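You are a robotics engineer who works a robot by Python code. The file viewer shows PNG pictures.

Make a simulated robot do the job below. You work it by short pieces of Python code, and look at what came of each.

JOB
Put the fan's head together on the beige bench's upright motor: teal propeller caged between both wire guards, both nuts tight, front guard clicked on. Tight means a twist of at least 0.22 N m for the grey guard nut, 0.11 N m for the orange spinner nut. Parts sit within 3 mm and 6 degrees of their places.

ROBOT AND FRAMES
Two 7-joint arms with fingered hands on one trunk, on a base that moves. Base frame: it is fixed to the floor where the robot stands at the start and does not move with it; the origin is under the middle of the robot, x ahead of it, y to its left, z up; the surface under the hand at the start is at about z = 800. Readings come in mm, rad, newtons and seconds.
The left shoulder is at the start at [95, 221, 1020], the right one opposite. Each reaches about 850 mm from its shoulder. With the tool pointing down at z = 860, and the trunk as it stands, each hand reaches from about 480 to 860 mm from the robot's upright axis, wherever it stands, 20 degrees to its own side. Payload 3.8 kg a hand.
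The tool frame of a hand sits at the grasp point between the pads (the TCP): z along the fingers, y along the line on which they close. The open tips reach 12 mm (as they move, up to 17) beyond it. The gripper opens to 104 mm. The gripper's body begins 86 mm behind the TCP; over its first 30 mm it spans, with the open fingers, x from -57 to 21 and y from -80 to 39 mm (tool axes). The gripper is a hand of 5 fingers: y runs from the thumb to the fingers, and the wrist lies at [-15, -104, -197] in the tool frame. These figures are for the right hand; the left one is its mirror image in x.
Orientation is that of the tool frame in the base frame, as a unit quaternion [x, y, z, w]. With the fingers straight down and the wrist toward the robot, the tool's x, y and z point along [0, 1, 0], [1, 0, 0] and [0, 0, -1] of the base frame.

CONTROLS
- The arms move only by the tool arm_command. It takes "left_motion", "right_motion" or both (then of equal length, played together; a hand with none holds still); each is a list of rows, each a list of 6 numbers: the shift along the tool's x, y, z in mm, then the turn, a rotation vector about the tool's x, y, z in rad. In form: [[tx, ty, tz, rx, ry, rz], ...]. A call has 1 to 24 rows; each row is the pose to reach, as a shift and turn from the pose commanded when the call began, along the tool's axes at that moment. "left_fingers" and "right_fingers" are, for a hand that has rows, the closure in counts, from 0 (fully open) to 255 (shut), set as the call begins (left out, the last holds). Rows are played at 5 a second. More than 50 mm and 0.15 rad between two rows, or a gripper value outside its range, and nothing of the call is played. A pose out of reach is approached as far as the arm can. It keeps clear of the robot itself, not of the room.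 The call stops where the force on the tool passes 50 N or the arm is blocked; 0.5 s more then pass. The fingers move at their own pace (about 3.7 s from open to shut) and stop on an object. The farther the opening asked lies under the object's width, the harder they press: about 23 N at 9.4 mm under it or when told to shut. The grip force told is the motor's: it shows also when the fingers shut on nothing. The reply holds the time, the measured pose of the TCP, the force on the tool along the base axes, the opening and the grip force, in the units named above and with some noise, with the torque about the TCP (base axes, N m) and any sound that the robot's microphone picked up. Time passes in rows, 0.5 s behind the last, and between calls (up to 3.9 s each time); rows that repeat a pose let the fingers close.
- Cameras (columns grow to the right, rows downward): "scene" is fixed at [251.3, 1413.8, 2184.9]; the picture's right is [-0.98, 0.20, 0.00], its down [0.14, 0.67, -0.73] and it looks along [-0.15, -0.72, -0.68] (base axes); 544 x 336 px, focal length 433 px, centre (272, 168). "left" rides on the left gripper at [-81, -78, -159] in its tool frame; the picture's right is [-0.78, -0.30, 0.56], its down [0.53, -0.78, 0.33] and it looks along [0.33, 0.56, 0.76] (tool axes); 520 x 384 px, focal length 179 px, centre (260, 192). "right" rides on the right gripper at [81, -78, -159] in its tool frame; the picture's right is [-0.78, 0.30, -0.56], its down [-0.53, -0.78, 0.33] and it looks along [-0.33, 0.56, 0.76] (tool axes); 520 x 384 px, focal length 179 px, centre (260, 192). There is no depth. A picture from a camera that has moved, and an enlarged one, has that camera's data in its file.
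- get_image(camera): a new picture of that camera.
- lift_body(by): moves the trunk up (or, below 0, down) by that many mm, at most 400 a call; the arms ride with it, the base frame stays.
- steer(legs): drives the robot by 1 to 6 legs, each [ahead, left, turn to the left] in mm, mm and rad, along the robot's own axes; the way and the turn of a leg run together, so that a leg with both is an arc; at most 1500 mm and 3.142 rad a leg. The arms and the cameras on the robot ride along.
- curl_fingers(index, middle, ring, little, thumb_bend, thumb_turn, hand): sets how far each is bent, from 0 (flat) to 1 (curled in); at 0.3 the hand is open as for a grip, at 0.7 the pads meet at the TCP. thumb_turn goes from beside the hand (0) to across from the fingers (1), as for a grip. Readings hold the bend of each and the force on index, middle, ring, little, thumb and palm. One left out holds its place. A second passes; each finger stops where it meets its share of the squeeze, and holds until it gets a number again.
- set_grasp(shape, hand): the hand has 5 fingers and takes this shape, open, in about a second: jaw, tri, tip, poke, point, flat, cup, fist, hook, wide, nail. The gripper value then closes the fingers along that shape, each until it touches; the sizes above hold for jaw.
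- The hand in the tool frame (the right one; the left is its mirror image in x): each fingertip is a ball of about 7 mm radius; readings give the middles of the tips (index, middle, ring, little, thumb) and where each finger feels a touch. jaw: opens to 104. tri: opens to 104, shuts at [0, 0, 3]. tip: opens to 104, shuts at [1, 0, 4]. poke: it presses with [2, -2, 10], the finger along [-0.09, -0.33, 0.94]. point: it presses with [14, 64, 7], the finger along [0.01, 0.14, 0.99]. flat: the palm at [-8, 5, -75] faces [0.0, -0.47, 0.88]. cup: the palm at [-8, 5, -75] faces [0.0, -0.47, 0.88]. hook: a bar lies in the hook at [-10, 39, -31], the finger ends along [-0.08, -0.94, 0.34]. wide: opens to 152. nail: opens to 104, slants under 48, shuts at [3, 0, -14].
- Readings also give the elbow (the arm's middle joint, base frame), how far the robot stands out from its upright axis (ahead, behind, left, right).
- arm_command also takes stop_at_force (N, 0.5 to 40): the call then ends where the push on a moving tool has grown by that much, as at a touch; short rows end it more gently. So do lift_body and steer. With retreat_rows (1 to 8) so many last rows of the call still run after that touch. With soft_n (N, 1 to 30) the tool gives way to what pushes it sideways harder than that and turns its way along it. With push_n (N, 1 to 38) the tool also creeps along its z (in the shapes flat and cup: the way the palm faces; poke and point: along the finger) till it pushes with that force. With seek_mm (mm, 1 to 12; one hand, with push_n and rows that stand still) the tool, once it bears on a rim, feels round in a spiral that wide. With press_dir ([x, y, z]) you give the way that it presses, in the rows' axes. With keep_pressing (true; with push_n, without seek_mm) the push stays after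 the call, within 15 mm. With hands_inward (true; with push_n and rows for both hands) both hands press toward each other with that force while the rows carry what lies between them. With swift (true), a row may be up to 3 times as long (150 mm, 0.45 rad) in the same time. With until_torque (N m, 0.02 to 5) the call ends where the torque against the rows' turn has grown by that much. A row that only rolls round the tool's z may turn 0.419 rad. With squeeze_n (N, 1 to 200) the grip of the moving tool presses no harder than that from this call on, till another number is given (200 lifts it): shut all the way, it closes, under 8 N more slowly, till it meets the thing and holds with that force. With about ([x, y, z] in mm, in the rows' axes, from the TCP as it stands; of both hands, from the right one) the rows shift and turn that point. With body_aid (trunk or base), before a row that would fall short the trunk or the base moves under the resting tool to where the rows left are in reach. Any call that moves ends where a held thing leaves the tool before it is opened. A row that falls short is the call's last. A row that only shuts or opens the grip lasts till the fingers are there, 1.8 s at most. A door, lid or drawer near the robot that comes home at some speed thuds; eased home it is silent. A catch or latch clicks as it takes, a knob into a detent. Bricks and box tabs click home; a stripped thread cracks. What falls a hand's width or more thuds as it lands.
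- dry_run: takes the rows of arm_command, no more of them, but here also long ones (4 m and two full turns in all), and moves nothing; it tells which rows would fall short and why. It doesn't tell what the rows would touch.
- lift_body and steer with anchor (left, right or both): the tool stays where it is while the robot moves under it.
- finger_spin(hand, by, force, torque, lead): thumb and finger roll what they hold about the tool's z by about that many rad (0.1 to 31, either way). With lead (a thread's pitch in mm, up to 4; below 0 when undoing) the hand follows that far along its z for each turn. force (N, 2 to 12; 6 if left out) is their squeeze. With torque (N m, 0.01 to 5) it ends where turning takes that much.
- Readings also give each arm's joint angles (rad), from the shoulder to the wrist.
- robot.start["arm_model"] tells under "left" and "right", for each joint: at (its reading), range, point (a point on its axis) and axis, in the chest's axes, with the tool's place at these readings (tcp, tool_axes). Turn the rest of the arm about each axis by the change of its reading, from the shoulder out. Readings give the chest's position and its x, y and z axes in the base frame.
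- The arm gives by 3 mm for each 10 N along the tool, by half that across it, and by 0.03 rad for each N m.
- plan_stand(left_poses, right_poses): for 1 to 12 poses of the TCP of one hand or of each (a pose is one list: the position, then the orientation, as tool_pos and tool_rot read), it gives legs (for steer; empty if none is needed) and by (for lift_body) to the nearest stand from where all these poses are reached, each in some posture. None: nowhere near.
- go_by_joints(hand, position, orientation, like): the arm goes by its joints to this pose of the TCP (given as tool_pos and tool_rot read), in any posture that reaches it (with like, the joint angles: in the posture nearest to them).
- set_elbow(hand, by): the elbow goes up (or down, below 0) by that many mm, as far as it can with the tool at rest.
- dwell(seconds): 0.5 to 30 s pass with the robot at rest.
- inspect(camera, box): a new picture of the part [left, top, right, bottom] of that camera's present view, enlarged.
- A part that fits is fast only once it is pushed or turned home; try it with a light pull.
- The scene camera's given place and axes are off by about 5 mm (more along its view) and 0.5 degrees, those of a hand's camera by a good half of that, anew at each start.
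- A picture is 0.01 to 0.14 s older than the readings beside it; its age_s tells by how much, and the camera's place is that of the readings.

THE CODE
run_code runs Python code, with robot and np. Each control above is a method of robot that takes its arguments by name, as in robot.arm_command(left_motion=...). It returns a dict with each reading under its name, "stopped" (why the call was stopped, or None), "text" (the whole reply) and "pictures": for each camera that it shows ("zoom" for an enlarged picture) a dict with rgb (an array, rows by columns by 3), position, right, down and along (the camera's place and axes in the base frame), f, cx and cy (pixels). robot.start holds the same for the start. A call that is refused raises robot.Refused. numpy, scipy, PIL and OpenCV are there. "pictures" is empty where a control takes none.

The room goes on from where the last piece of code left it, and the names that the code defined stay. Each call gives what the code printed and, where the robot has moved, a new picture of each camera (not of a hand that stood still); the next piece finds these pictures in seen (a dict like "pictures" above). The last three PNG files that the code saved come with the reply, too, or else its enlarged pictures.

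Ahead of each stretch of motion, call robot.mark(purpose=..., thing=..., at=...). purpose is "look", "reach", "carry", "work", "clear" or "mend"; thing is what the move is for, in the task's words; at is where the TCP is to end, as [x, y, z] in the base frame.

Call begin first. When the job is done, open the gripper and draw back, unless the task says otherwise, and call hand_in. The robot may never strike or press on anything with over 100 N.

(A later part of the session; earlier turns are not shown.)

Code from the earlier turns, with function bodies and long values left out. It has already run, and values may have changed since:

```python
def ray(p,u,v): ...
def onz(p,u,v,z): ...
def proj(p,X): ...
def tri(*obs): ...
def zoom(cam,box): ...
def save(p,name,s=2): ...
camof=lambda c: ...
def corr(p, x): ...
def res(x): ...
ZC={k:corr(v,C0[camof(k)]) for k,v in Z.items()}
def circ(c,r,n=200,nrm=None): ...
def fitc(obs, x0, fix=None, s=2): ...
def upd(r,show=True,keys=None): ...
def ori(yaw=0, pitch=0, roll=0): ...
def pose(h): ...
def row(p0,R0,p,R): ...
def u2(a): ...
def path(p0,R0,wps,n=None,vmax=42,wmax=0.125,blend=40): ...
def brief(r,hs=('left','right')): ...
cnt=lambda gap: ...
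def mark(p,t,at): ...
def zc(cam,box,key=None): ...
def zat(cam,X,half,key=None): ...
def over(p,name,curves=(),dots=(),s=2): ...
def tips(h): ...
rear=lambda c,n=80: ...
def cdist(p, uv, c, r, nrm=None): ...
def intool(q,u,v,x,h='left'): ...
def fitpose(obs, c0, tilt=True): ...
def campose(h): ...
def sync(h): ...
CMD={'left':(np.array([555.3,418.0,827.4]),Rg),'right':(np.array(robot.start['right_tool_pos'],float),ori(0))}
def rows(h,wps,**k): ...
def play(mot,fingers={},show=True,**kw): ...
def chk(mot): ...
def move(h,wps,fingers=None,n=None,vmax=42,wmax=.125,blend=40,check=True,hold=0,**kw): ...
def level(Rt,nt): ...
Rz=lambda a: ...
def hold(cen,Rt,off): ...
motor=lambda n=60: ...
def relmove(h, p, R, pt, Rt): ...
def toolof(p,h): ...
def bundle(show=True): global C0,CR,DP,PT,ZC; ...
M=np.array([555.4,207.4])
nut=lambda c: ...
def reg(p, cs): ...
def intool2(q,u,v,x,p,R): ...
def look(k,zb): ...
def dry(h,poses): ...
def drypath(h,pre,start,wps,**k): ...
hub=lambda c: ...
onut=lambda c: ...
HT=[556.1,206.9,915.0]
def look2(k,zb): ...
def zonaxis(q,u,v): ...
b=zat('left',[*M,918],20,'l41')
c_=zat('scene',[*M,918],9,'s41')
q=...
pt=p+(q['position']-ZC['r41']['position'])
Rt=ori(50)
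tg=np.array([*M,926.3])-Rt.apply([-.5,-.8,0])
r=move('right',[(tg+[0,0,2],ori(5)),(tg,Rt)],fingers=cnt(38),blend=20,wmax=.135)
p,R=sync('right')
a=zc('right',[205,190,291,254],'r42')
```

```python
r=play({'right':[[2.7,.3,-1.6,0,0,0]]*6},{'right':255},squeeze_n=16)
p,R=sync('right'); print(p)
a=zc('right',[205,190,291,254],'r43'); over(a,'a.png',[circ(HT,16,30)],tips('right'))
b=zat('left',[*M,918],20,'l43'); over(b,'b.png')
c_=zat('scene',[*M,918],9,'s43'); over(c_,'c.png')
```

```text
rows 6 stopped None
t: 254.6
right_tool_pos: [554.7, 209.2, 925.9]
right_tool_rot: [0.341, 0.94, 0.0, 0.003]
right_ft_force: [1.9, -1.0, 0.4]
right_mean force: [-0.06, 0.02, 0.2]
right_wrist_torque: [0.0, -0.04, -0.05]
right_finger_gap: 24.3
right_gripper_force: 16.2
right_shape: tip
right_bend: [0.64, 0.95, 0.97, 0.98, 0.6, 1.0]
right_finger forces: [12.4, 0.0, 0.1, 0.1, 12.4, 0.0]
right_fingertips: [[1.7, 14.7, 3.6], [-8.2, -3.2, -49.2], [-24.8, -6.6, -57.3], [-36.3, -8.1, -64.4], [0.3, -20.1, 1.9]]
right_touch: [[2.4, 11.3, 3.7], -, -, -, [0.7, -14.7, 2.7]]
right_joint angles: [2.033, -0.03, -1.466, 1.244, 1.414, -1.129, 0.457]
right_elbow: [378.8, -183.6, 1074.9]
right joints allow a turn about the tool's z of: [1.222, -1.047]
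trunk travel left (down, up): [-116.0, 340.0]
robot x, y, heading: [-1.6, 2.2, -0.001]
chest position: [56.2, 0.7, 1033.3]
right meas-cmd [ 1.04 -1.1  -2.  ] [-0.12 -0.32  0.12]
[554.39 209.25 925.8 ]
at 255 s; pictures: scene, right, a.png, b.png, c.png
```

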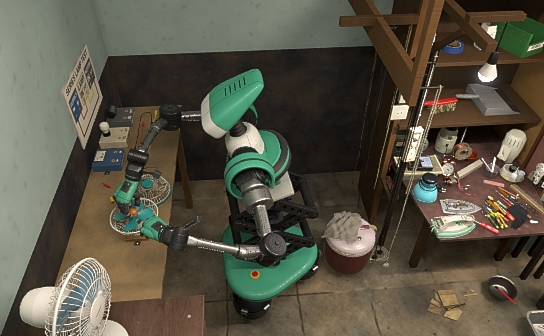

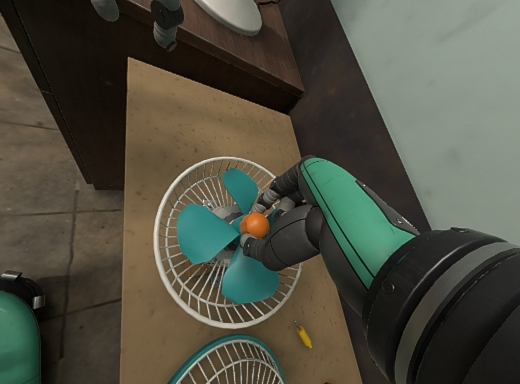

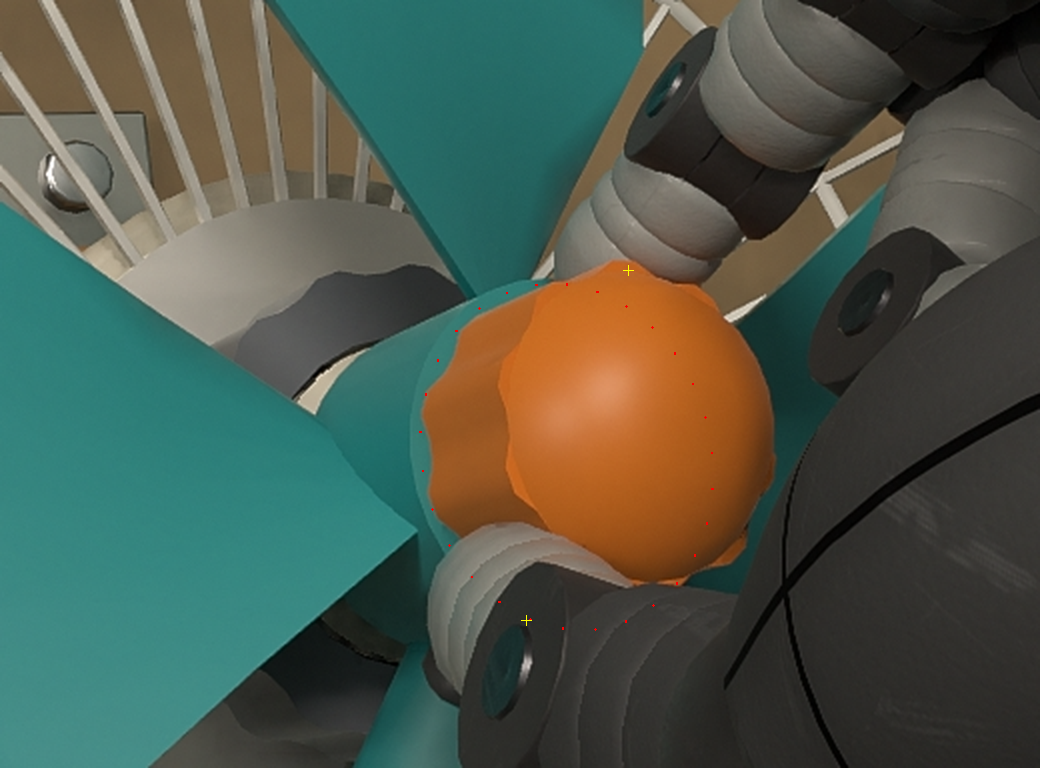

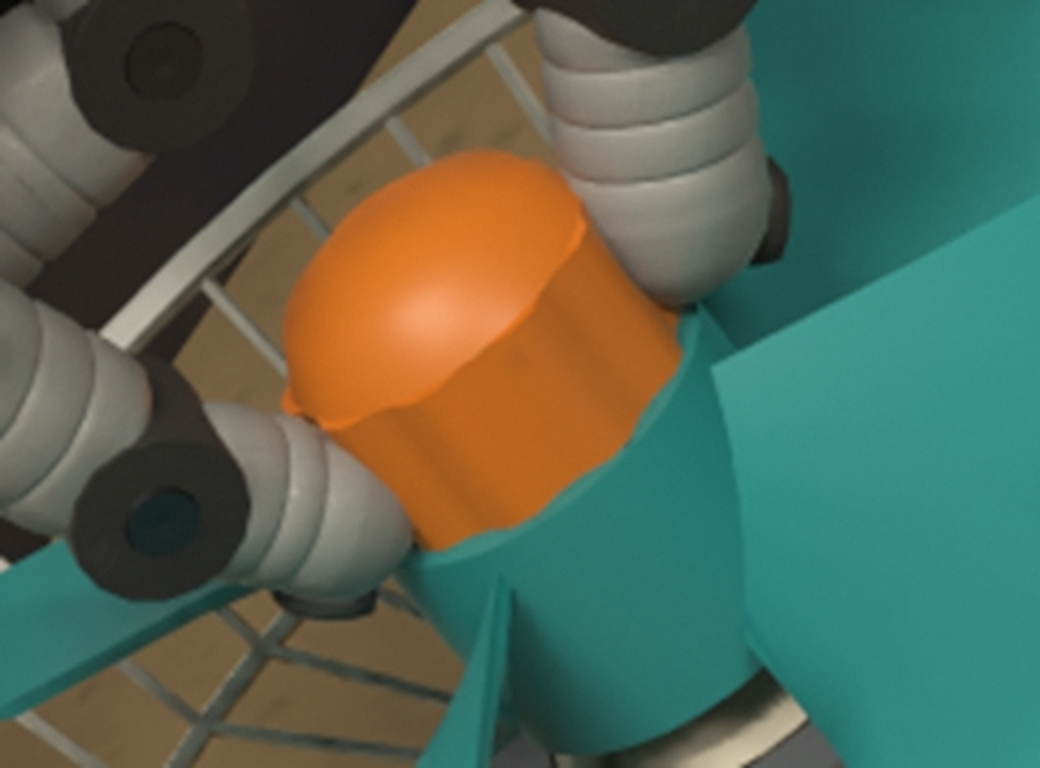

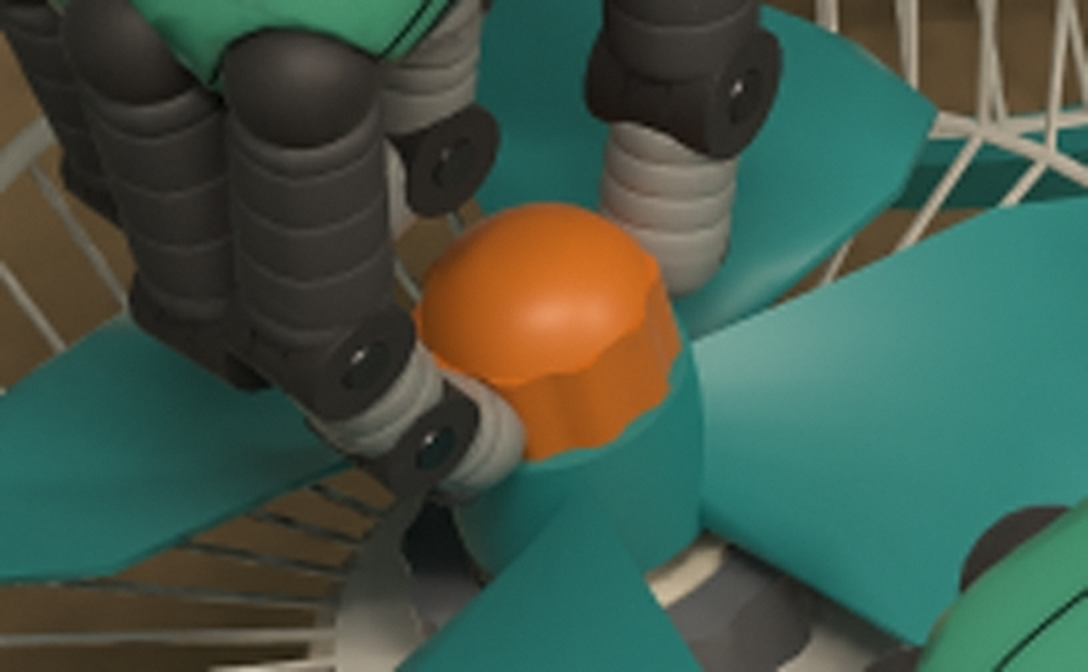

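```python
rr=[[0,0,-.5,0,0,0.035*i] for i in range(1,17)]
chk({'right':rr})
r=play({'right':rr},until_torque=0.16,about=[0.8,-2,3])
p,R=sync('right'); print(p)
a=zc('right',[205,190,291,254],'r44'); over(a,'a.png')
b=zat('left',[*M,918],20,'l44'); over(b,'b.png')
c_=zat('scene',[*M,918],9,'s44'); over(c_,'c.png')
```

```text
rows 16 stopped stopped in row 8 (right hand): the torque grew by the amount asked; the commanded pose is now the measured one
t: 257.5
right_tool_pos: [553.2, 211.0, 925.2]
right_tool_rot: [0.447, 0.894, 0.004, 0.002]
right_ft_force: [1.2, 1.5, 0.1]
right_wrist_torque: [0.01, 0.01, 0.27]
right_finger_gap: 19.0
right_gripper_force: 16.1
right_shape: tip
right_bend: [0.63, 1.0, 1.0, 1.0, 0.62, 1.0]
right_finger forces: [17.3, 0.1, 0.1, 0.1, 15.3, 0.0]
right_fingertips: [[-0.4, 14.9, 3.5], [-7.4, -1.8, -59.2], [-25.8, -3.7, -66.2], [-37.4, -6.4, -71.2], [-3.5, -19.6, 4.0]]
right_touch: [[-0.2, 10.5, 3.4], -, -, -, [-1.6, -14.9, 3.0]]
right_joint angles: [2.072, -0.051, -1.504, 1.285, 1.304, -1.189, 0.775]
right_elbow: [376.2, -178.1, 1082.7]
right joints allow a turn about the tool's z of: [0.873, -1.222]
trunk travel left (down, up): [-116.0, 340.0]
robot x, y, heading: [-1.6, 2.2, -0.001]
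chest position: [56.4, 0.8, 1033.3]
stopped in row 8 (right hand): the torque grew by the amount asked; the commanded pose is now the measured one
right meas-cmd [0. 0. 0.] [0. 0. 0.]
[553.42 210.16 926.05]
at 258 s; pictures: scene, right, a.png, b.png, c.png
```

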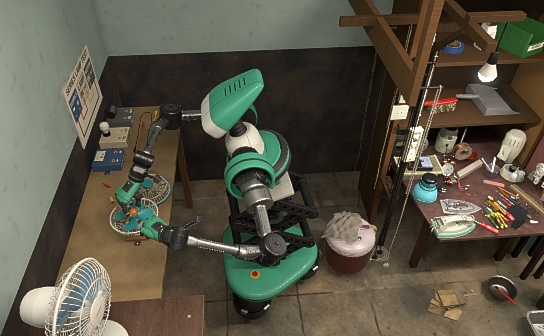

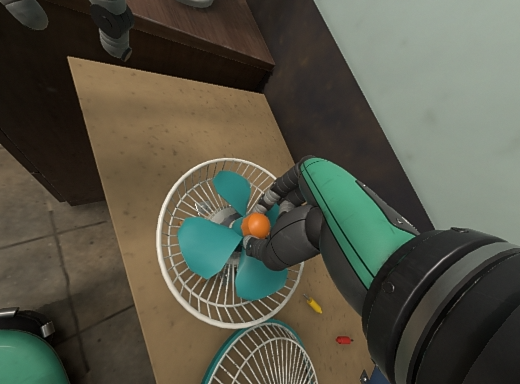

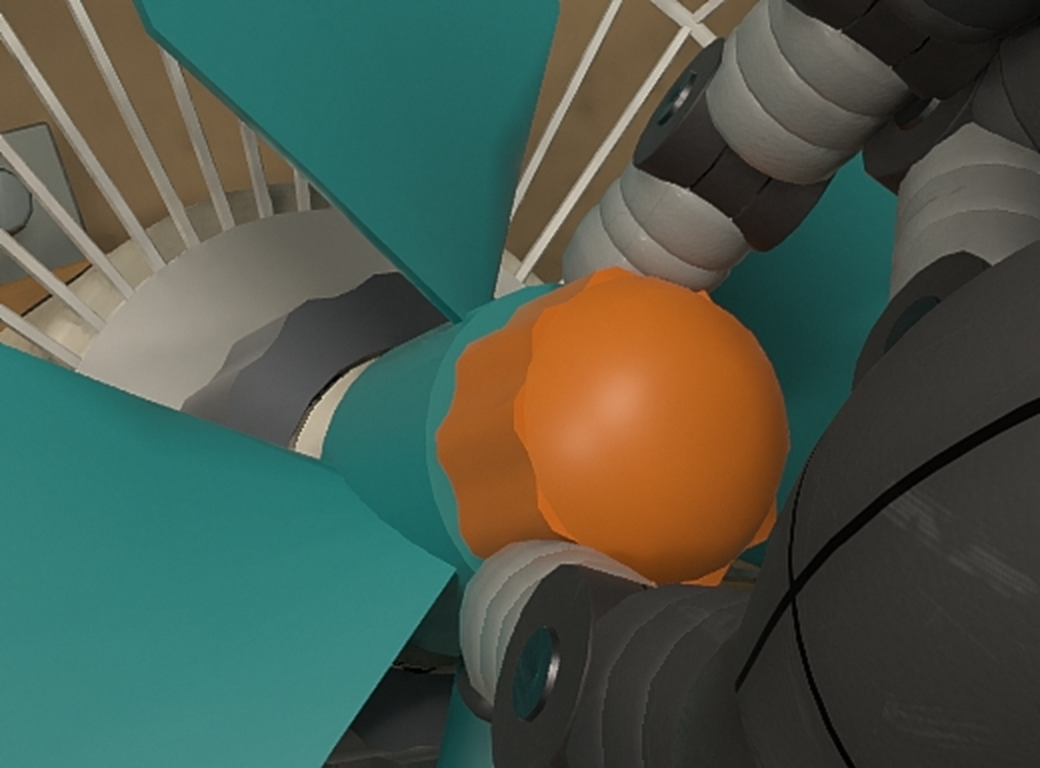

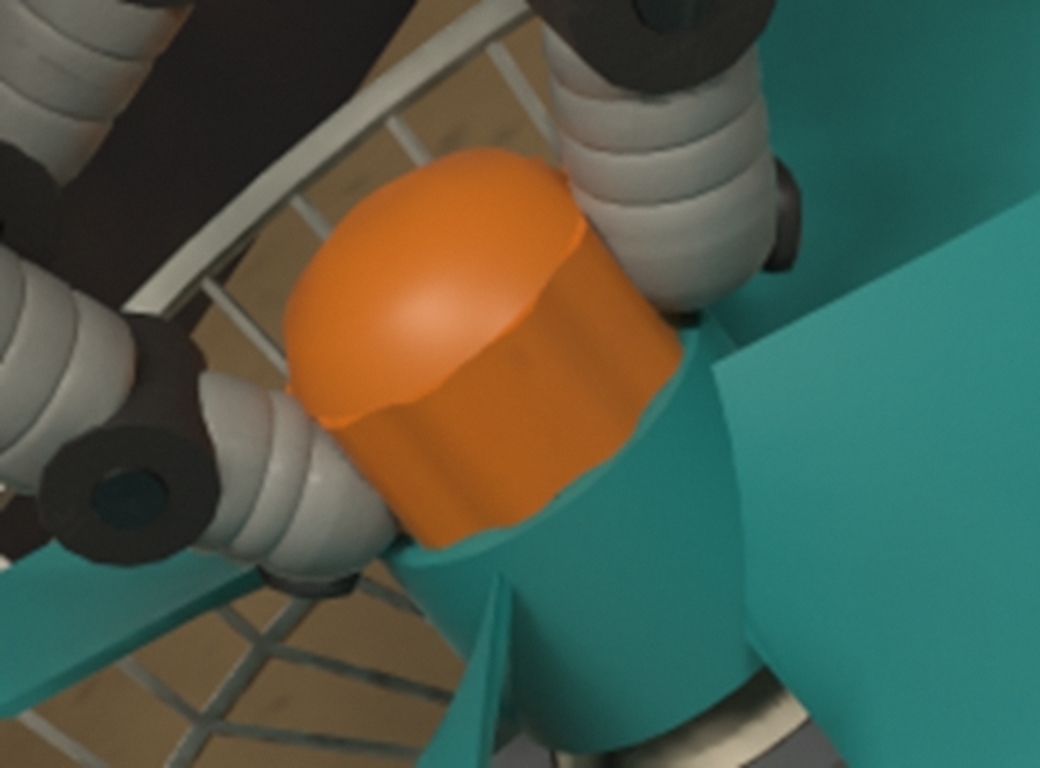

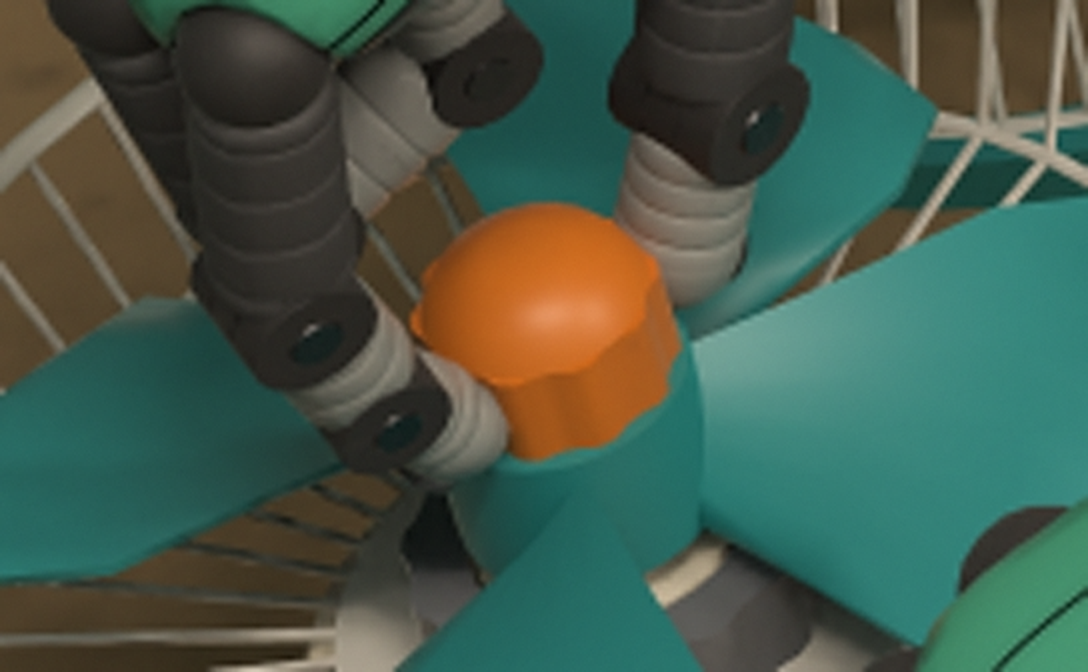

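```python
FG=np.array([516.5,-15.8])
mark('clear','orange spinner nut',[*M,975])
r=play({'right':[[0]*6]},{'right':cnt(42)},show=False); print(r['right_finger_gap'],r['right_finger forces'],r['stopped'],[l for l in r['text'].split('\n') if 'sound' in l or 'hear' in l])
assert r['right_finger_gap']>34
p0,R0=CMD['right']
mark('reach','front wire guard',[*FG,857])
r=move('right',[(p0+[0,0,50],R0),([525,30,960],ori(15)),([*FG,900],ori(10))],fingers=cnt(80),vmax=36,blend=30)
r=upd(robot.set_grasp(shape='tri',hand='right'),False)
p,R=sync('right'); print(p)
a=zat('right',[*FG,855],46,'r45'); over(a,'a.png',[circ([*FG,859.3],22.9,30)])
b=zat('left',[*FG,855],22,'l45'); over(b,'b.png',[circ([*FG,859.3],22.9,30)])
c_=zat('scene',[*FG,860],14,'s45'); over(c_,'c.png',[circ([*FG,859.3],22.9,30)])
```

```text
43.5 [0.0, 0.0, 0.0, 0.0, 0.0, 0.0] None []
rows 11 stopped None
t: 261.7
right_tool_pos: [514.8, -17.6, 898.8]
right_tool_rot: [0.646, 0.764, 0.0, 0.001]
right_ft_force: [0.1, 0.0, -0.3]
right_wrist_torque: [-0.01, 0.03, -0.04]
right_finger_gap: 78.1
right_gripper_force: 0.1
right_shape: tip
right_bend: [0.39, 0.93, 0.95, 0.96, 0.41, 1.0]
right_finger forces: [0.0, 0.0, 0.0, 0.0, 0.1, 0.1]
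right_fingertips: [[0.0, 46.6, 3.5], [-7.7, -4.2, -47.8], [-24.7, -6.9, -55.9], [-35.5, -8.5, -62.0], [0.2, -48.6, 2.6]]
right_joint angles: [2.136, 0.635, -1.599, 2.068, 1.194, -1.398, 1.316]
right_elbow: [338.1, -371.2, 1086.2]
right joints allow a turn about the tool's z of: [2.443, -3.665]
trunk travel left (down, up): [-116.0, 340.0]
robot x, y, heading: [-1.6, 2.2, -0.001]
chest position: [57.8, -0.6, 1031.7]
right meas-cmd [-1.7 -1.8 -1.2] [-0.07 -0.09 -0.43]
[513.81 -18.41 899.93]
at 263 s; pictures: scene, right, a.png, b.png, c.png
```

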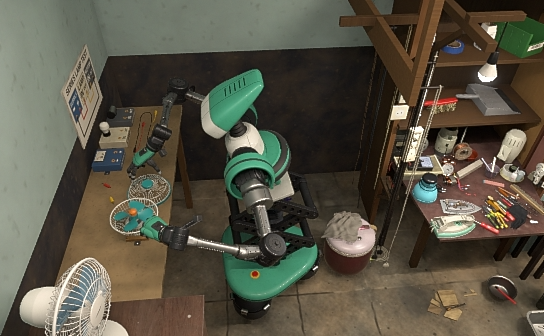

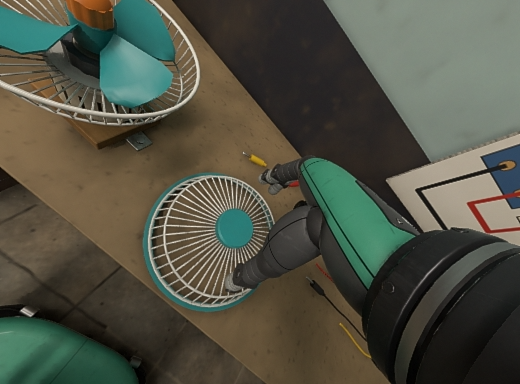

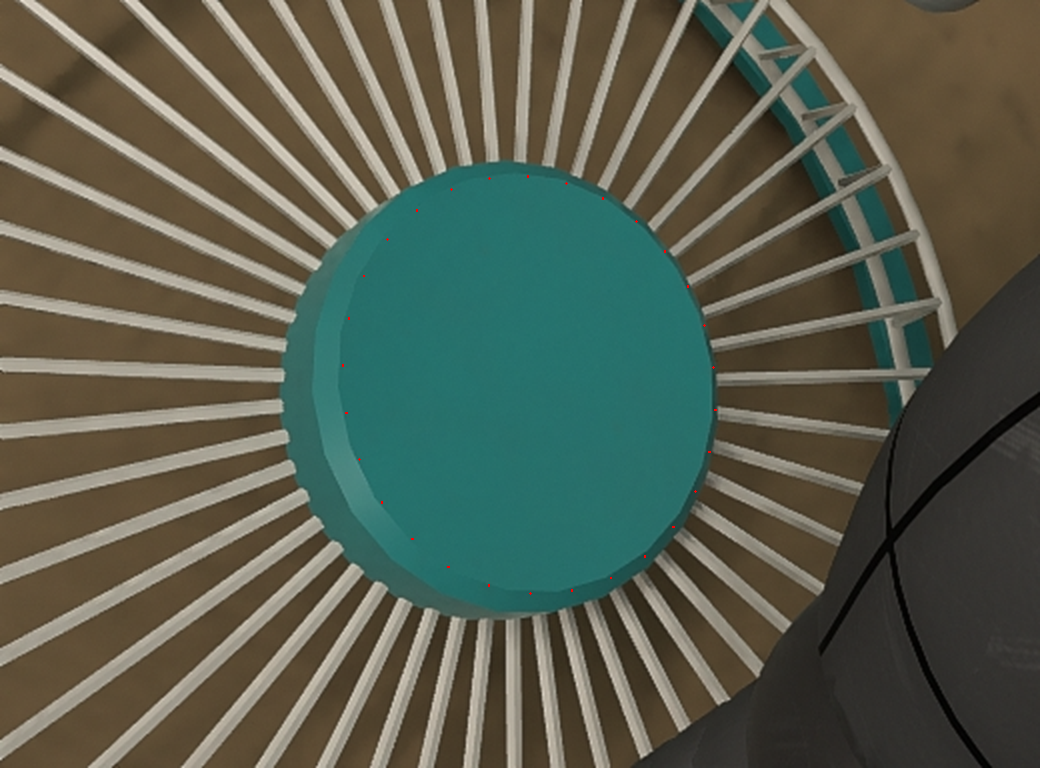

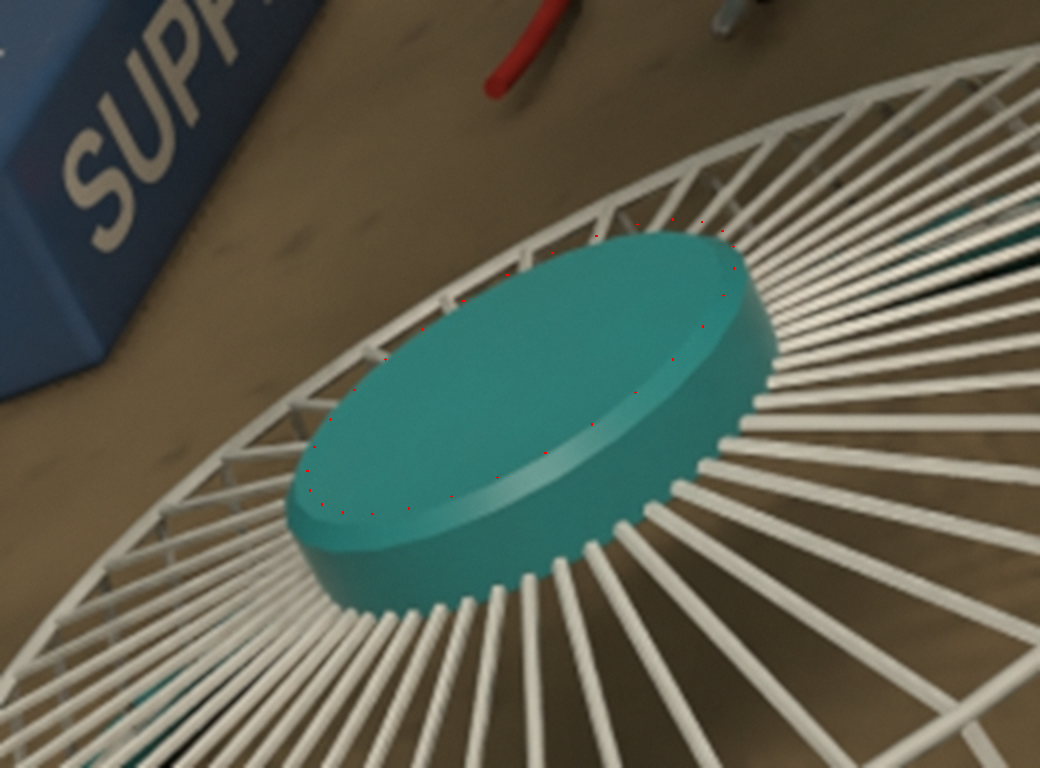

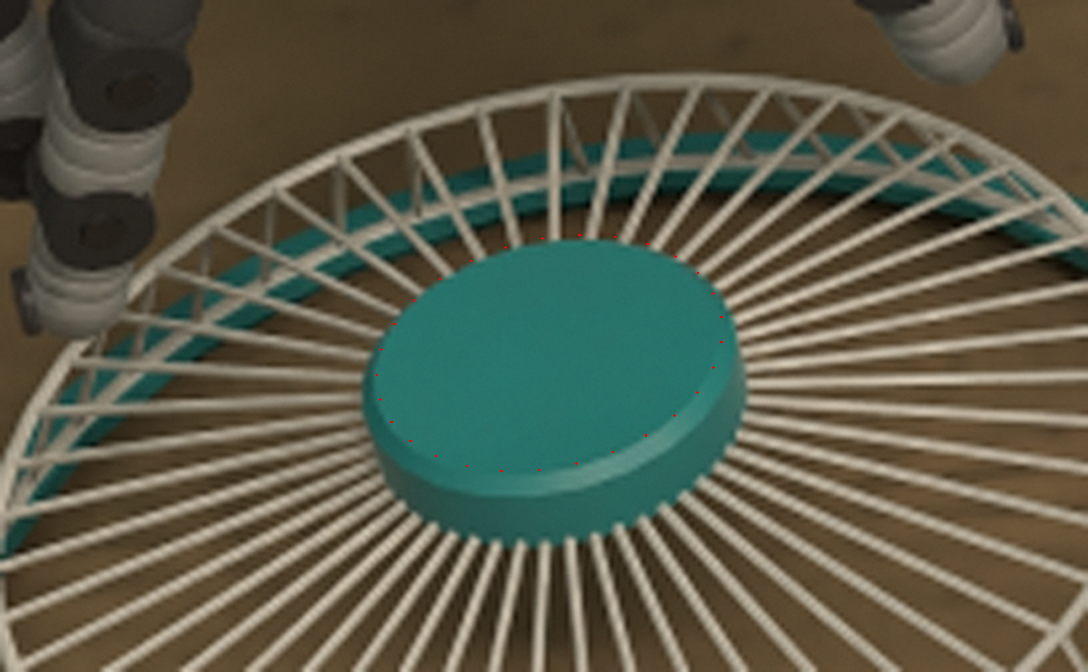

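```python
CMD['right']=(np.array([514.3,-17.8,899.4]),R)
tg=np.array([*FG,857.0])-ori(10).apply([-.8,0,0])
mark('reach','front wire guard',tg+[0,0,1.5])
r=move('right',[(tg+[0,0,20],ori(10)),(tg,ori(10))],fingers=cnt(60),n=8,blend=10,stop_at_force=3)
p,R=sync('right'); print(p)
a=zc('right',[200,185,300,259],'r46'); over(a,'a.png',[circ([*FG,859.3],22.9,30)],tips('right'))
b=zat('left',[*FG,855],28,'l46'); over(b,'b.png')
```

```text
rows 8 stopped None
t: 265.0
right_tool_pos: [516.8, -13.3, 858.2]
right_tool_rot: [0.642, 0.767, 0.001, 0.002]
right_ft_force: [0.4, 0.3, -0.4]
right_wrist_torque: [0.0, -0.02, -0.05]
right_finger_gap: 59.9
right_gripper_force: 0.0
right_shape: tri
right_bend: [0.47, 0.47, 0.95, 0.96, 0.47, 1.0]
right_finger forces: [0.0, 0.1, 0.0, 0.1, 0.0, 0.1]
right_fingertips: [[9.3, 36.8, 4.4], [-9.4, 37.0, 4.1], [-24.5, -6.9, -54.3], [-37.1, -8.0, -61.0], [-0.5, -39.1, 3.4]]
right_joint angles: [2.079, 0.623, -1.662, 2.073, 1.1, -1.344, 1.354]
right_elbow: [345.1, -366.1, 1067.8]
right joints allow a turn about the tool's z of: [2.094, -3.84]
trunk travel left (down, up): [-116.0, 340.0]
robot x, y, heading: [-1.6, 2.2, -0.001]
chest position: [57.9, -0.7, 1031.2]
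right meas-cmd [0.44 1.71 1.2 ] [-0.06 -0.25  0.14]
[517.06 -15.52 858.43]
at 265 s; pictures: scene, right, a.png, b.png
```

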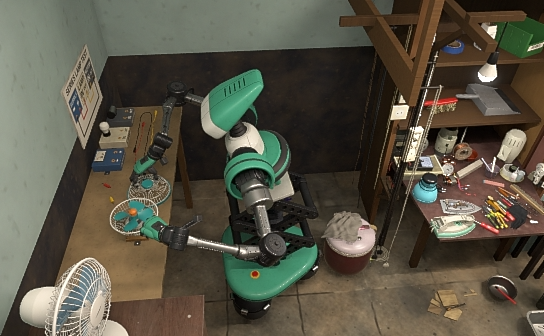

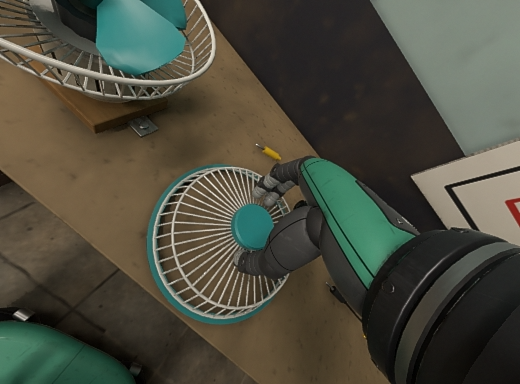

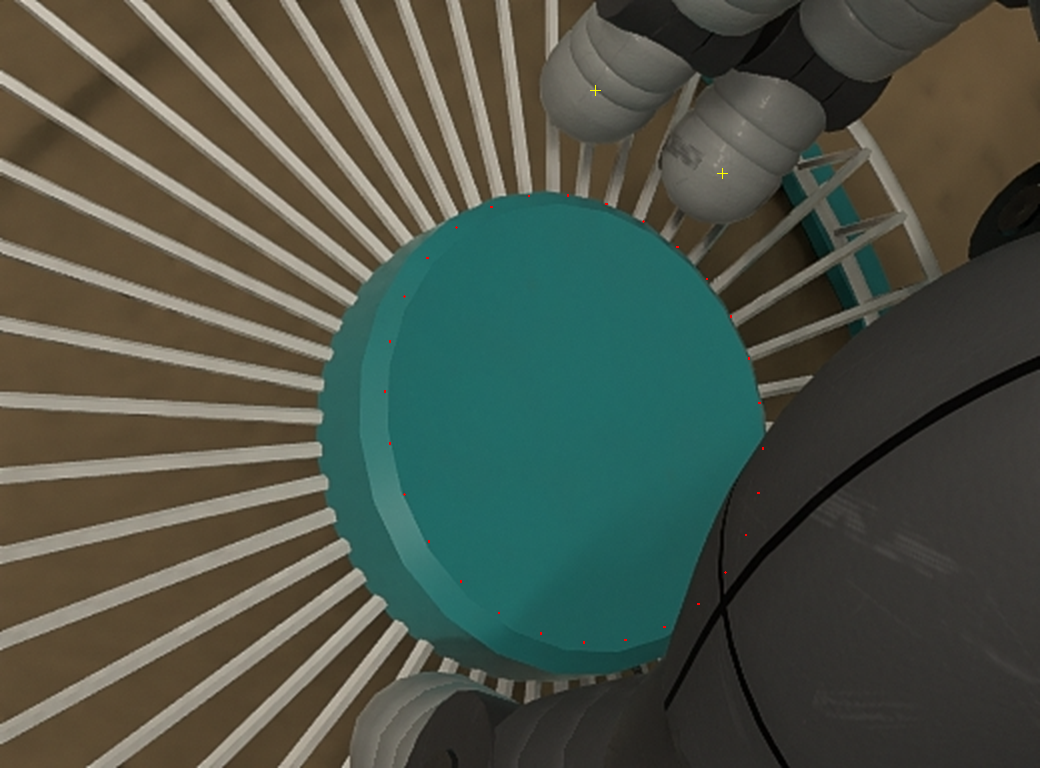

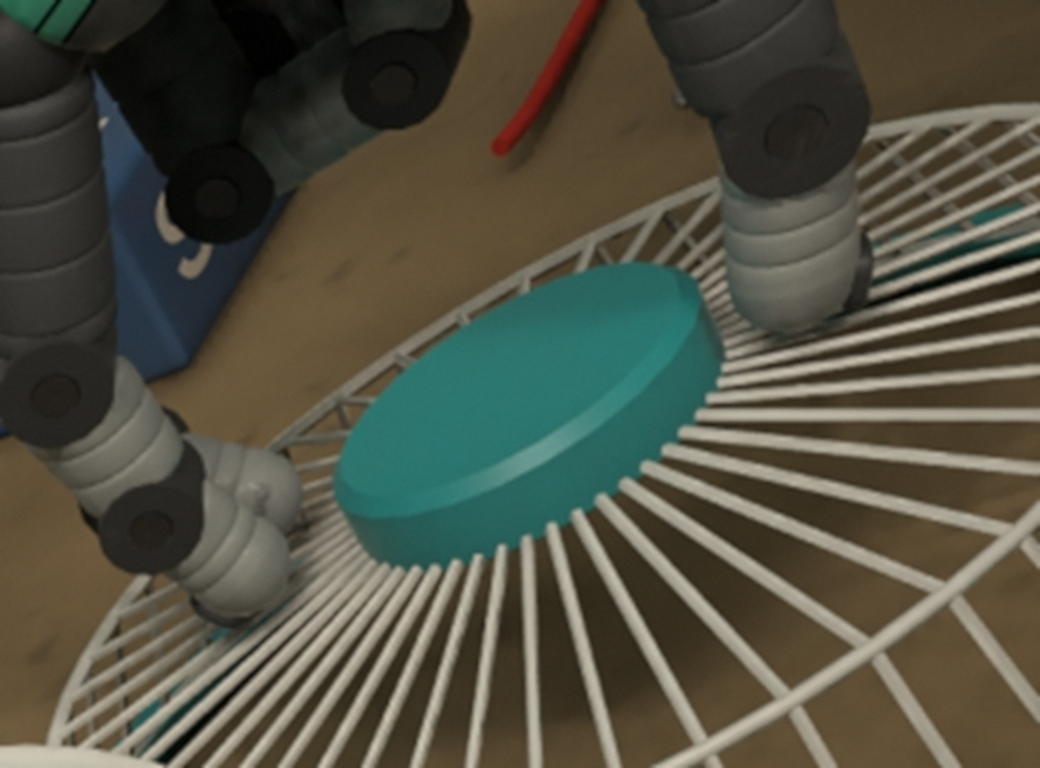

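```python
r=play({'right':[[-.5,-.5,.6,0,0,0]]*6},{'right':255},squeeze_n=10)
p,R=sync('right'); print(p)
b=zat('left',[*FG,855],28,'l47'); over(b,'b.png')
```

```text
rows 6 stopped None
t: 267.4
right_tool_pos: [516.6, -13.3, 858.6]
right_tool_rot: [0.642, 0.767, 0.001, 0.002]
right_ft_force: [-1.1, -0.5, 0.9]
right_mean force: [-0.32, 0.32, 0.73]
right_wrist_torque: [0.01, -0.08, -0.02]
right_finger_gap: 41.9
right_gripper_force: 9.9
right_shape: tri
right_bend: [0.55, 0.54, 1.0, 1.0, 0.53, 1.0]
right_finger forces: [4.6, 5.2, 0.0, 0.1, 9.5, 0.0]
right_fingertips: [[8.7, 26.1, 3.6], [-9.3, 27.6, 3.6], [-25.2, -6.1, -64.8], [-36.7, -6.0, -69.9], [-0.4, -30.9, 2.7]]
right_touch: [[6.7, 21.7, 4.0], [-7.7, 23.8, 5.8], -, -, [-0.3, -26.1, 2.5]]
right_joint angles: [2.08, 0.623, -1.662, 2.075, 1.1, -1.344, 1.354]
right_elbow: [346.4, -366.9, 1069.7]
right joints allow a turn about the tool's z of: [2.094, -3.84]
trunk travel left (down, up): [-116.0, 340.0]
robot x, y, heading: [-1.6, 2.2, -0.001]
chest position: [57.8, -0.6, 1031.2]
right meas-cmd [0.64 2.29 2.2 ] [-0.06 -0.25  0.14]
[516.83 -15.6  858.82]
at 267 s; pictures: scene, right, b.png
```

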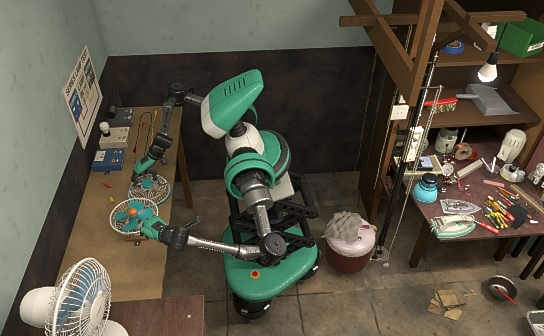

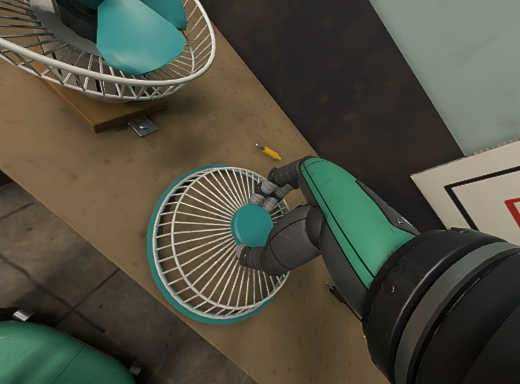

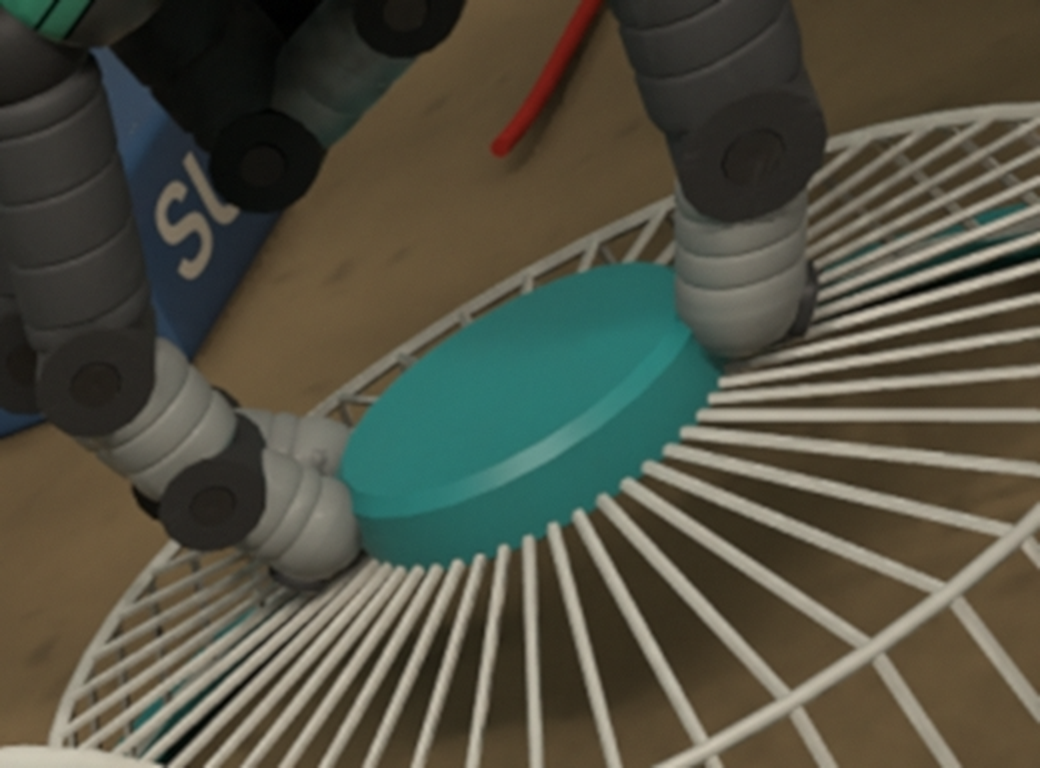

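```python
CMD['right']=(np.array([516.8,-14.8,858.4]),R)
mark('carry','front wire guard',[*M,960])
p0,R0=CMD['right']
r=move('right',[(p0+[0,0,30],R0)],n=4)
p,R=sync('right'); print(p)
front=lambda c,n=70:[circ([c[0],c[1],c[2]+58.1],22.9,n//2),circ([c[0],c[1],c[2]+35.3],78,n),circ([c[0],c[1],c[2]+8.9],90,n),circ(c,96.2,n)]
b=zat('left',[*FG,855],52,'l48'); over(b,'b.png',front(np.array([*FG,831.2])))
```

```text
rows 4 stopped None
t: 268.7
right_tool_pos: [516.7, -14.0, 887.0]
right_tool_rot: [0.642, 0.767, 0.0, 0.001]
right_ft_force: [-0.6, 1.0, -1.7]
right_wrist_torque: [-0.04, -0.02, 0.0]
right_finger_gap: 41.6
right_gripper_force: 10.0
right_shape: tri
right_bend: [0.55, 0.54, 1.0, 1.0, 0.53, 1.0]
right_finger forces: [4.6, 4.8, 0.0, 0.0, 9.1, 0.0]
right_fingertips: [[7.9, 26.4, 3.8], [-9.3, 27.6, 3.6], [-24.6, -4.7, -65.4], [-36.7, -6.0, -69.9], [-0.4, -30.9, 2.7]]
right_touch: [[7.0, 21.3, 3.8], [-9.0, 22.4, 3.0], -, -, [-0.4, -26.0, 2.2]]
right_joint angles: [2.121, 0.625, -1.628, 2.058, 1.168, -1.367, 1.318]
right_elbow: [338.5, -366.6, 1082.7]
right joints allow a turn about the tool's z of: [2.443, -3.665]
trunk travel left (down, up): [-116.0, 340.0]
robot x, y, heading: [-1.7, 2.2, -0.001]
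chest position: [55.4, 0.1, 1034.1]
right meas-cmd [-0.1  0.8 -1.4] [ 0.05  0.02 -0.11]
[517.06 -15.96 887.39]
at 269 s; pictures: scene, right, b.png
```

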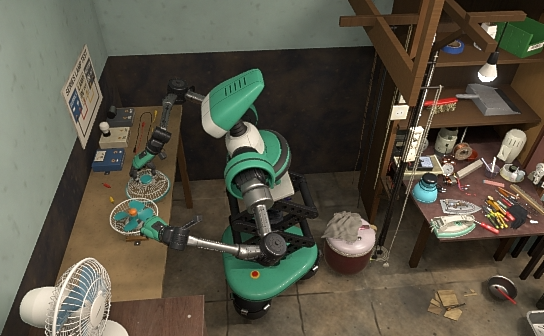

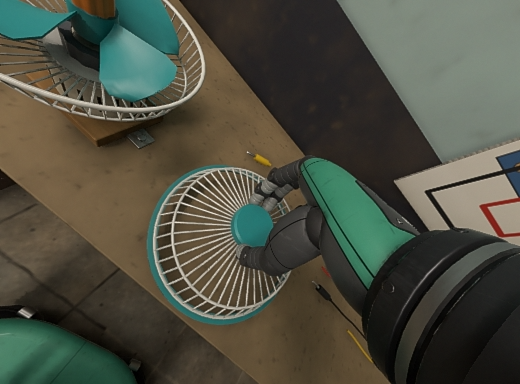

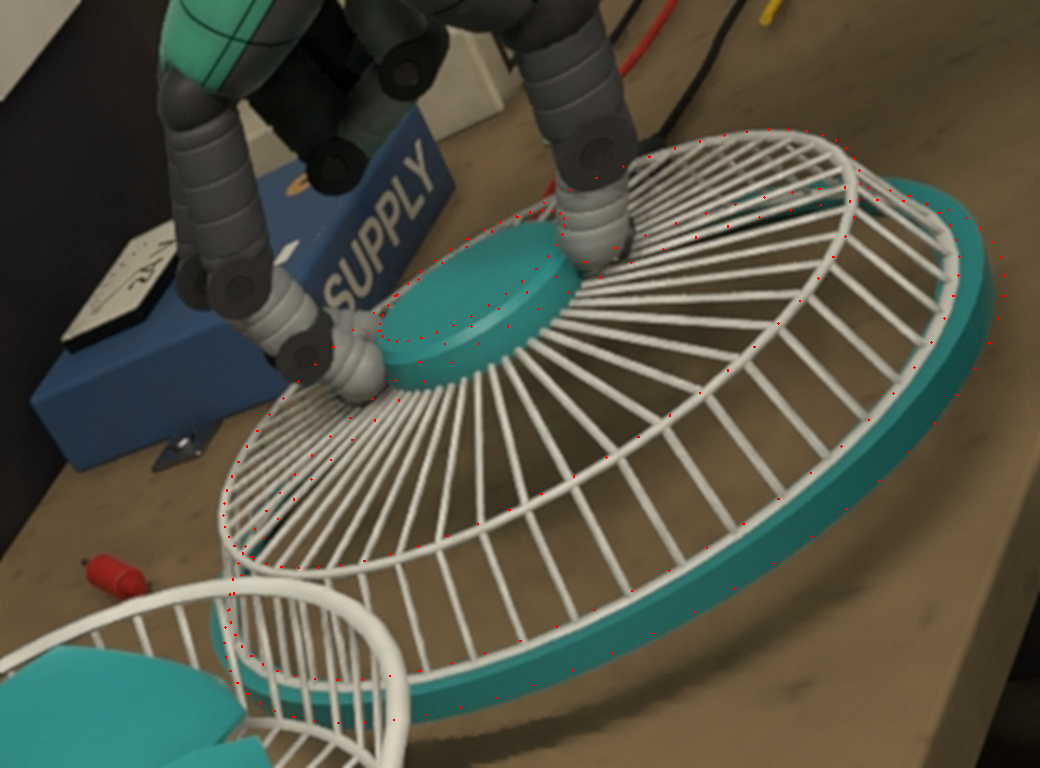

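```python
p0,R0=CMD['right']
w=[([517,-8,1008],ori(15)),([*M,1012],ori(40)),([*M,978],ori(40))]
P=path(*CMD['right'],w,vmax=26,blend=35); print([(round(float(np.hypot(*(a[:2]-M)))),round(float(a[2]-58))) for a,b in P])
r=move('right',w,vmax=26,blend=35)
p,R=sync('right'); print(p)
cc=p+R.apply([-.3,-1,57.5])
a=zc('right',[130,150,370,340],'r49'); b=zat('left',[*M,915],62,'l49'); c_=zat('scene',[*M,915],34,'s49')
for q,nm in((a,'a'),(b,'b'),(c_,'c')): over(q,nm+'.png',front(cc)[1:3]+rear([*M,871.5])[:2])
```

```text
[(225, 835), (224, 849), (223, 871), (222, 896), (220, 923), (214, 945), (192, 950), (166, 951), (139, 951), (112, 952), (85, 952), (59, 953), (32, 953), (9, 951), (1, 938), (0, 925), (0, 920)]
rows 17 stopped None
t: 272.4
right_tool_pos: [556.1, 207.0, 976.9]
right_tool_rot: [0.426, 0.905, 0.003, -0.003]
right_ft_force: [0.0, 0.6, -1.0]
right_wrist_torque: [0.02, 0.01, 0.01]
right_finger_gap: 41.3
right_gripper_force: 9.7
right_shape: tri
right_bend: [0.55, 0.54, 1.0, 1.0, 0.54, 1.0]
right_finger forces: [4.8, 5.0, 0.0, 0.0, 9.3, 0.0]
right_fingertips: [[7.9, 26.4, 3.8], [-9.3, 27.6, 3.6], [-25.4, -4.0, -66.1], [-36.7, -6.0, -69.9], [-0.4, -30.9, 2.7]]
right_touch: [[6.4, 21.7, 4.5], [-7.8, 22.9, 4.7], -, -, [-1.1, -24.7, 3.0]]
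right_joint angles: [2.201, -0.058, -1.515, 1.197, 1.497, -1.183, 0.642]
right_elbow: [366.6, -176.0, 1118.9]
right joints allow a turn about the tool's z of: [0.873, -1.047]
trunk travel left (down, up): [-116.0, 340.0]
robot x, y, heading: [-1.6, 2.2, -0.001]
chest position: [56.0, 0.1, 1032.9]
right meas-cmd [ 0.7 -0.4 -1.1] [ 0.46  0.17 -0.41]
[557.94 205.72 977.43]
at 272 s; pictures: scene, right, a.png, b.png, c.png
```

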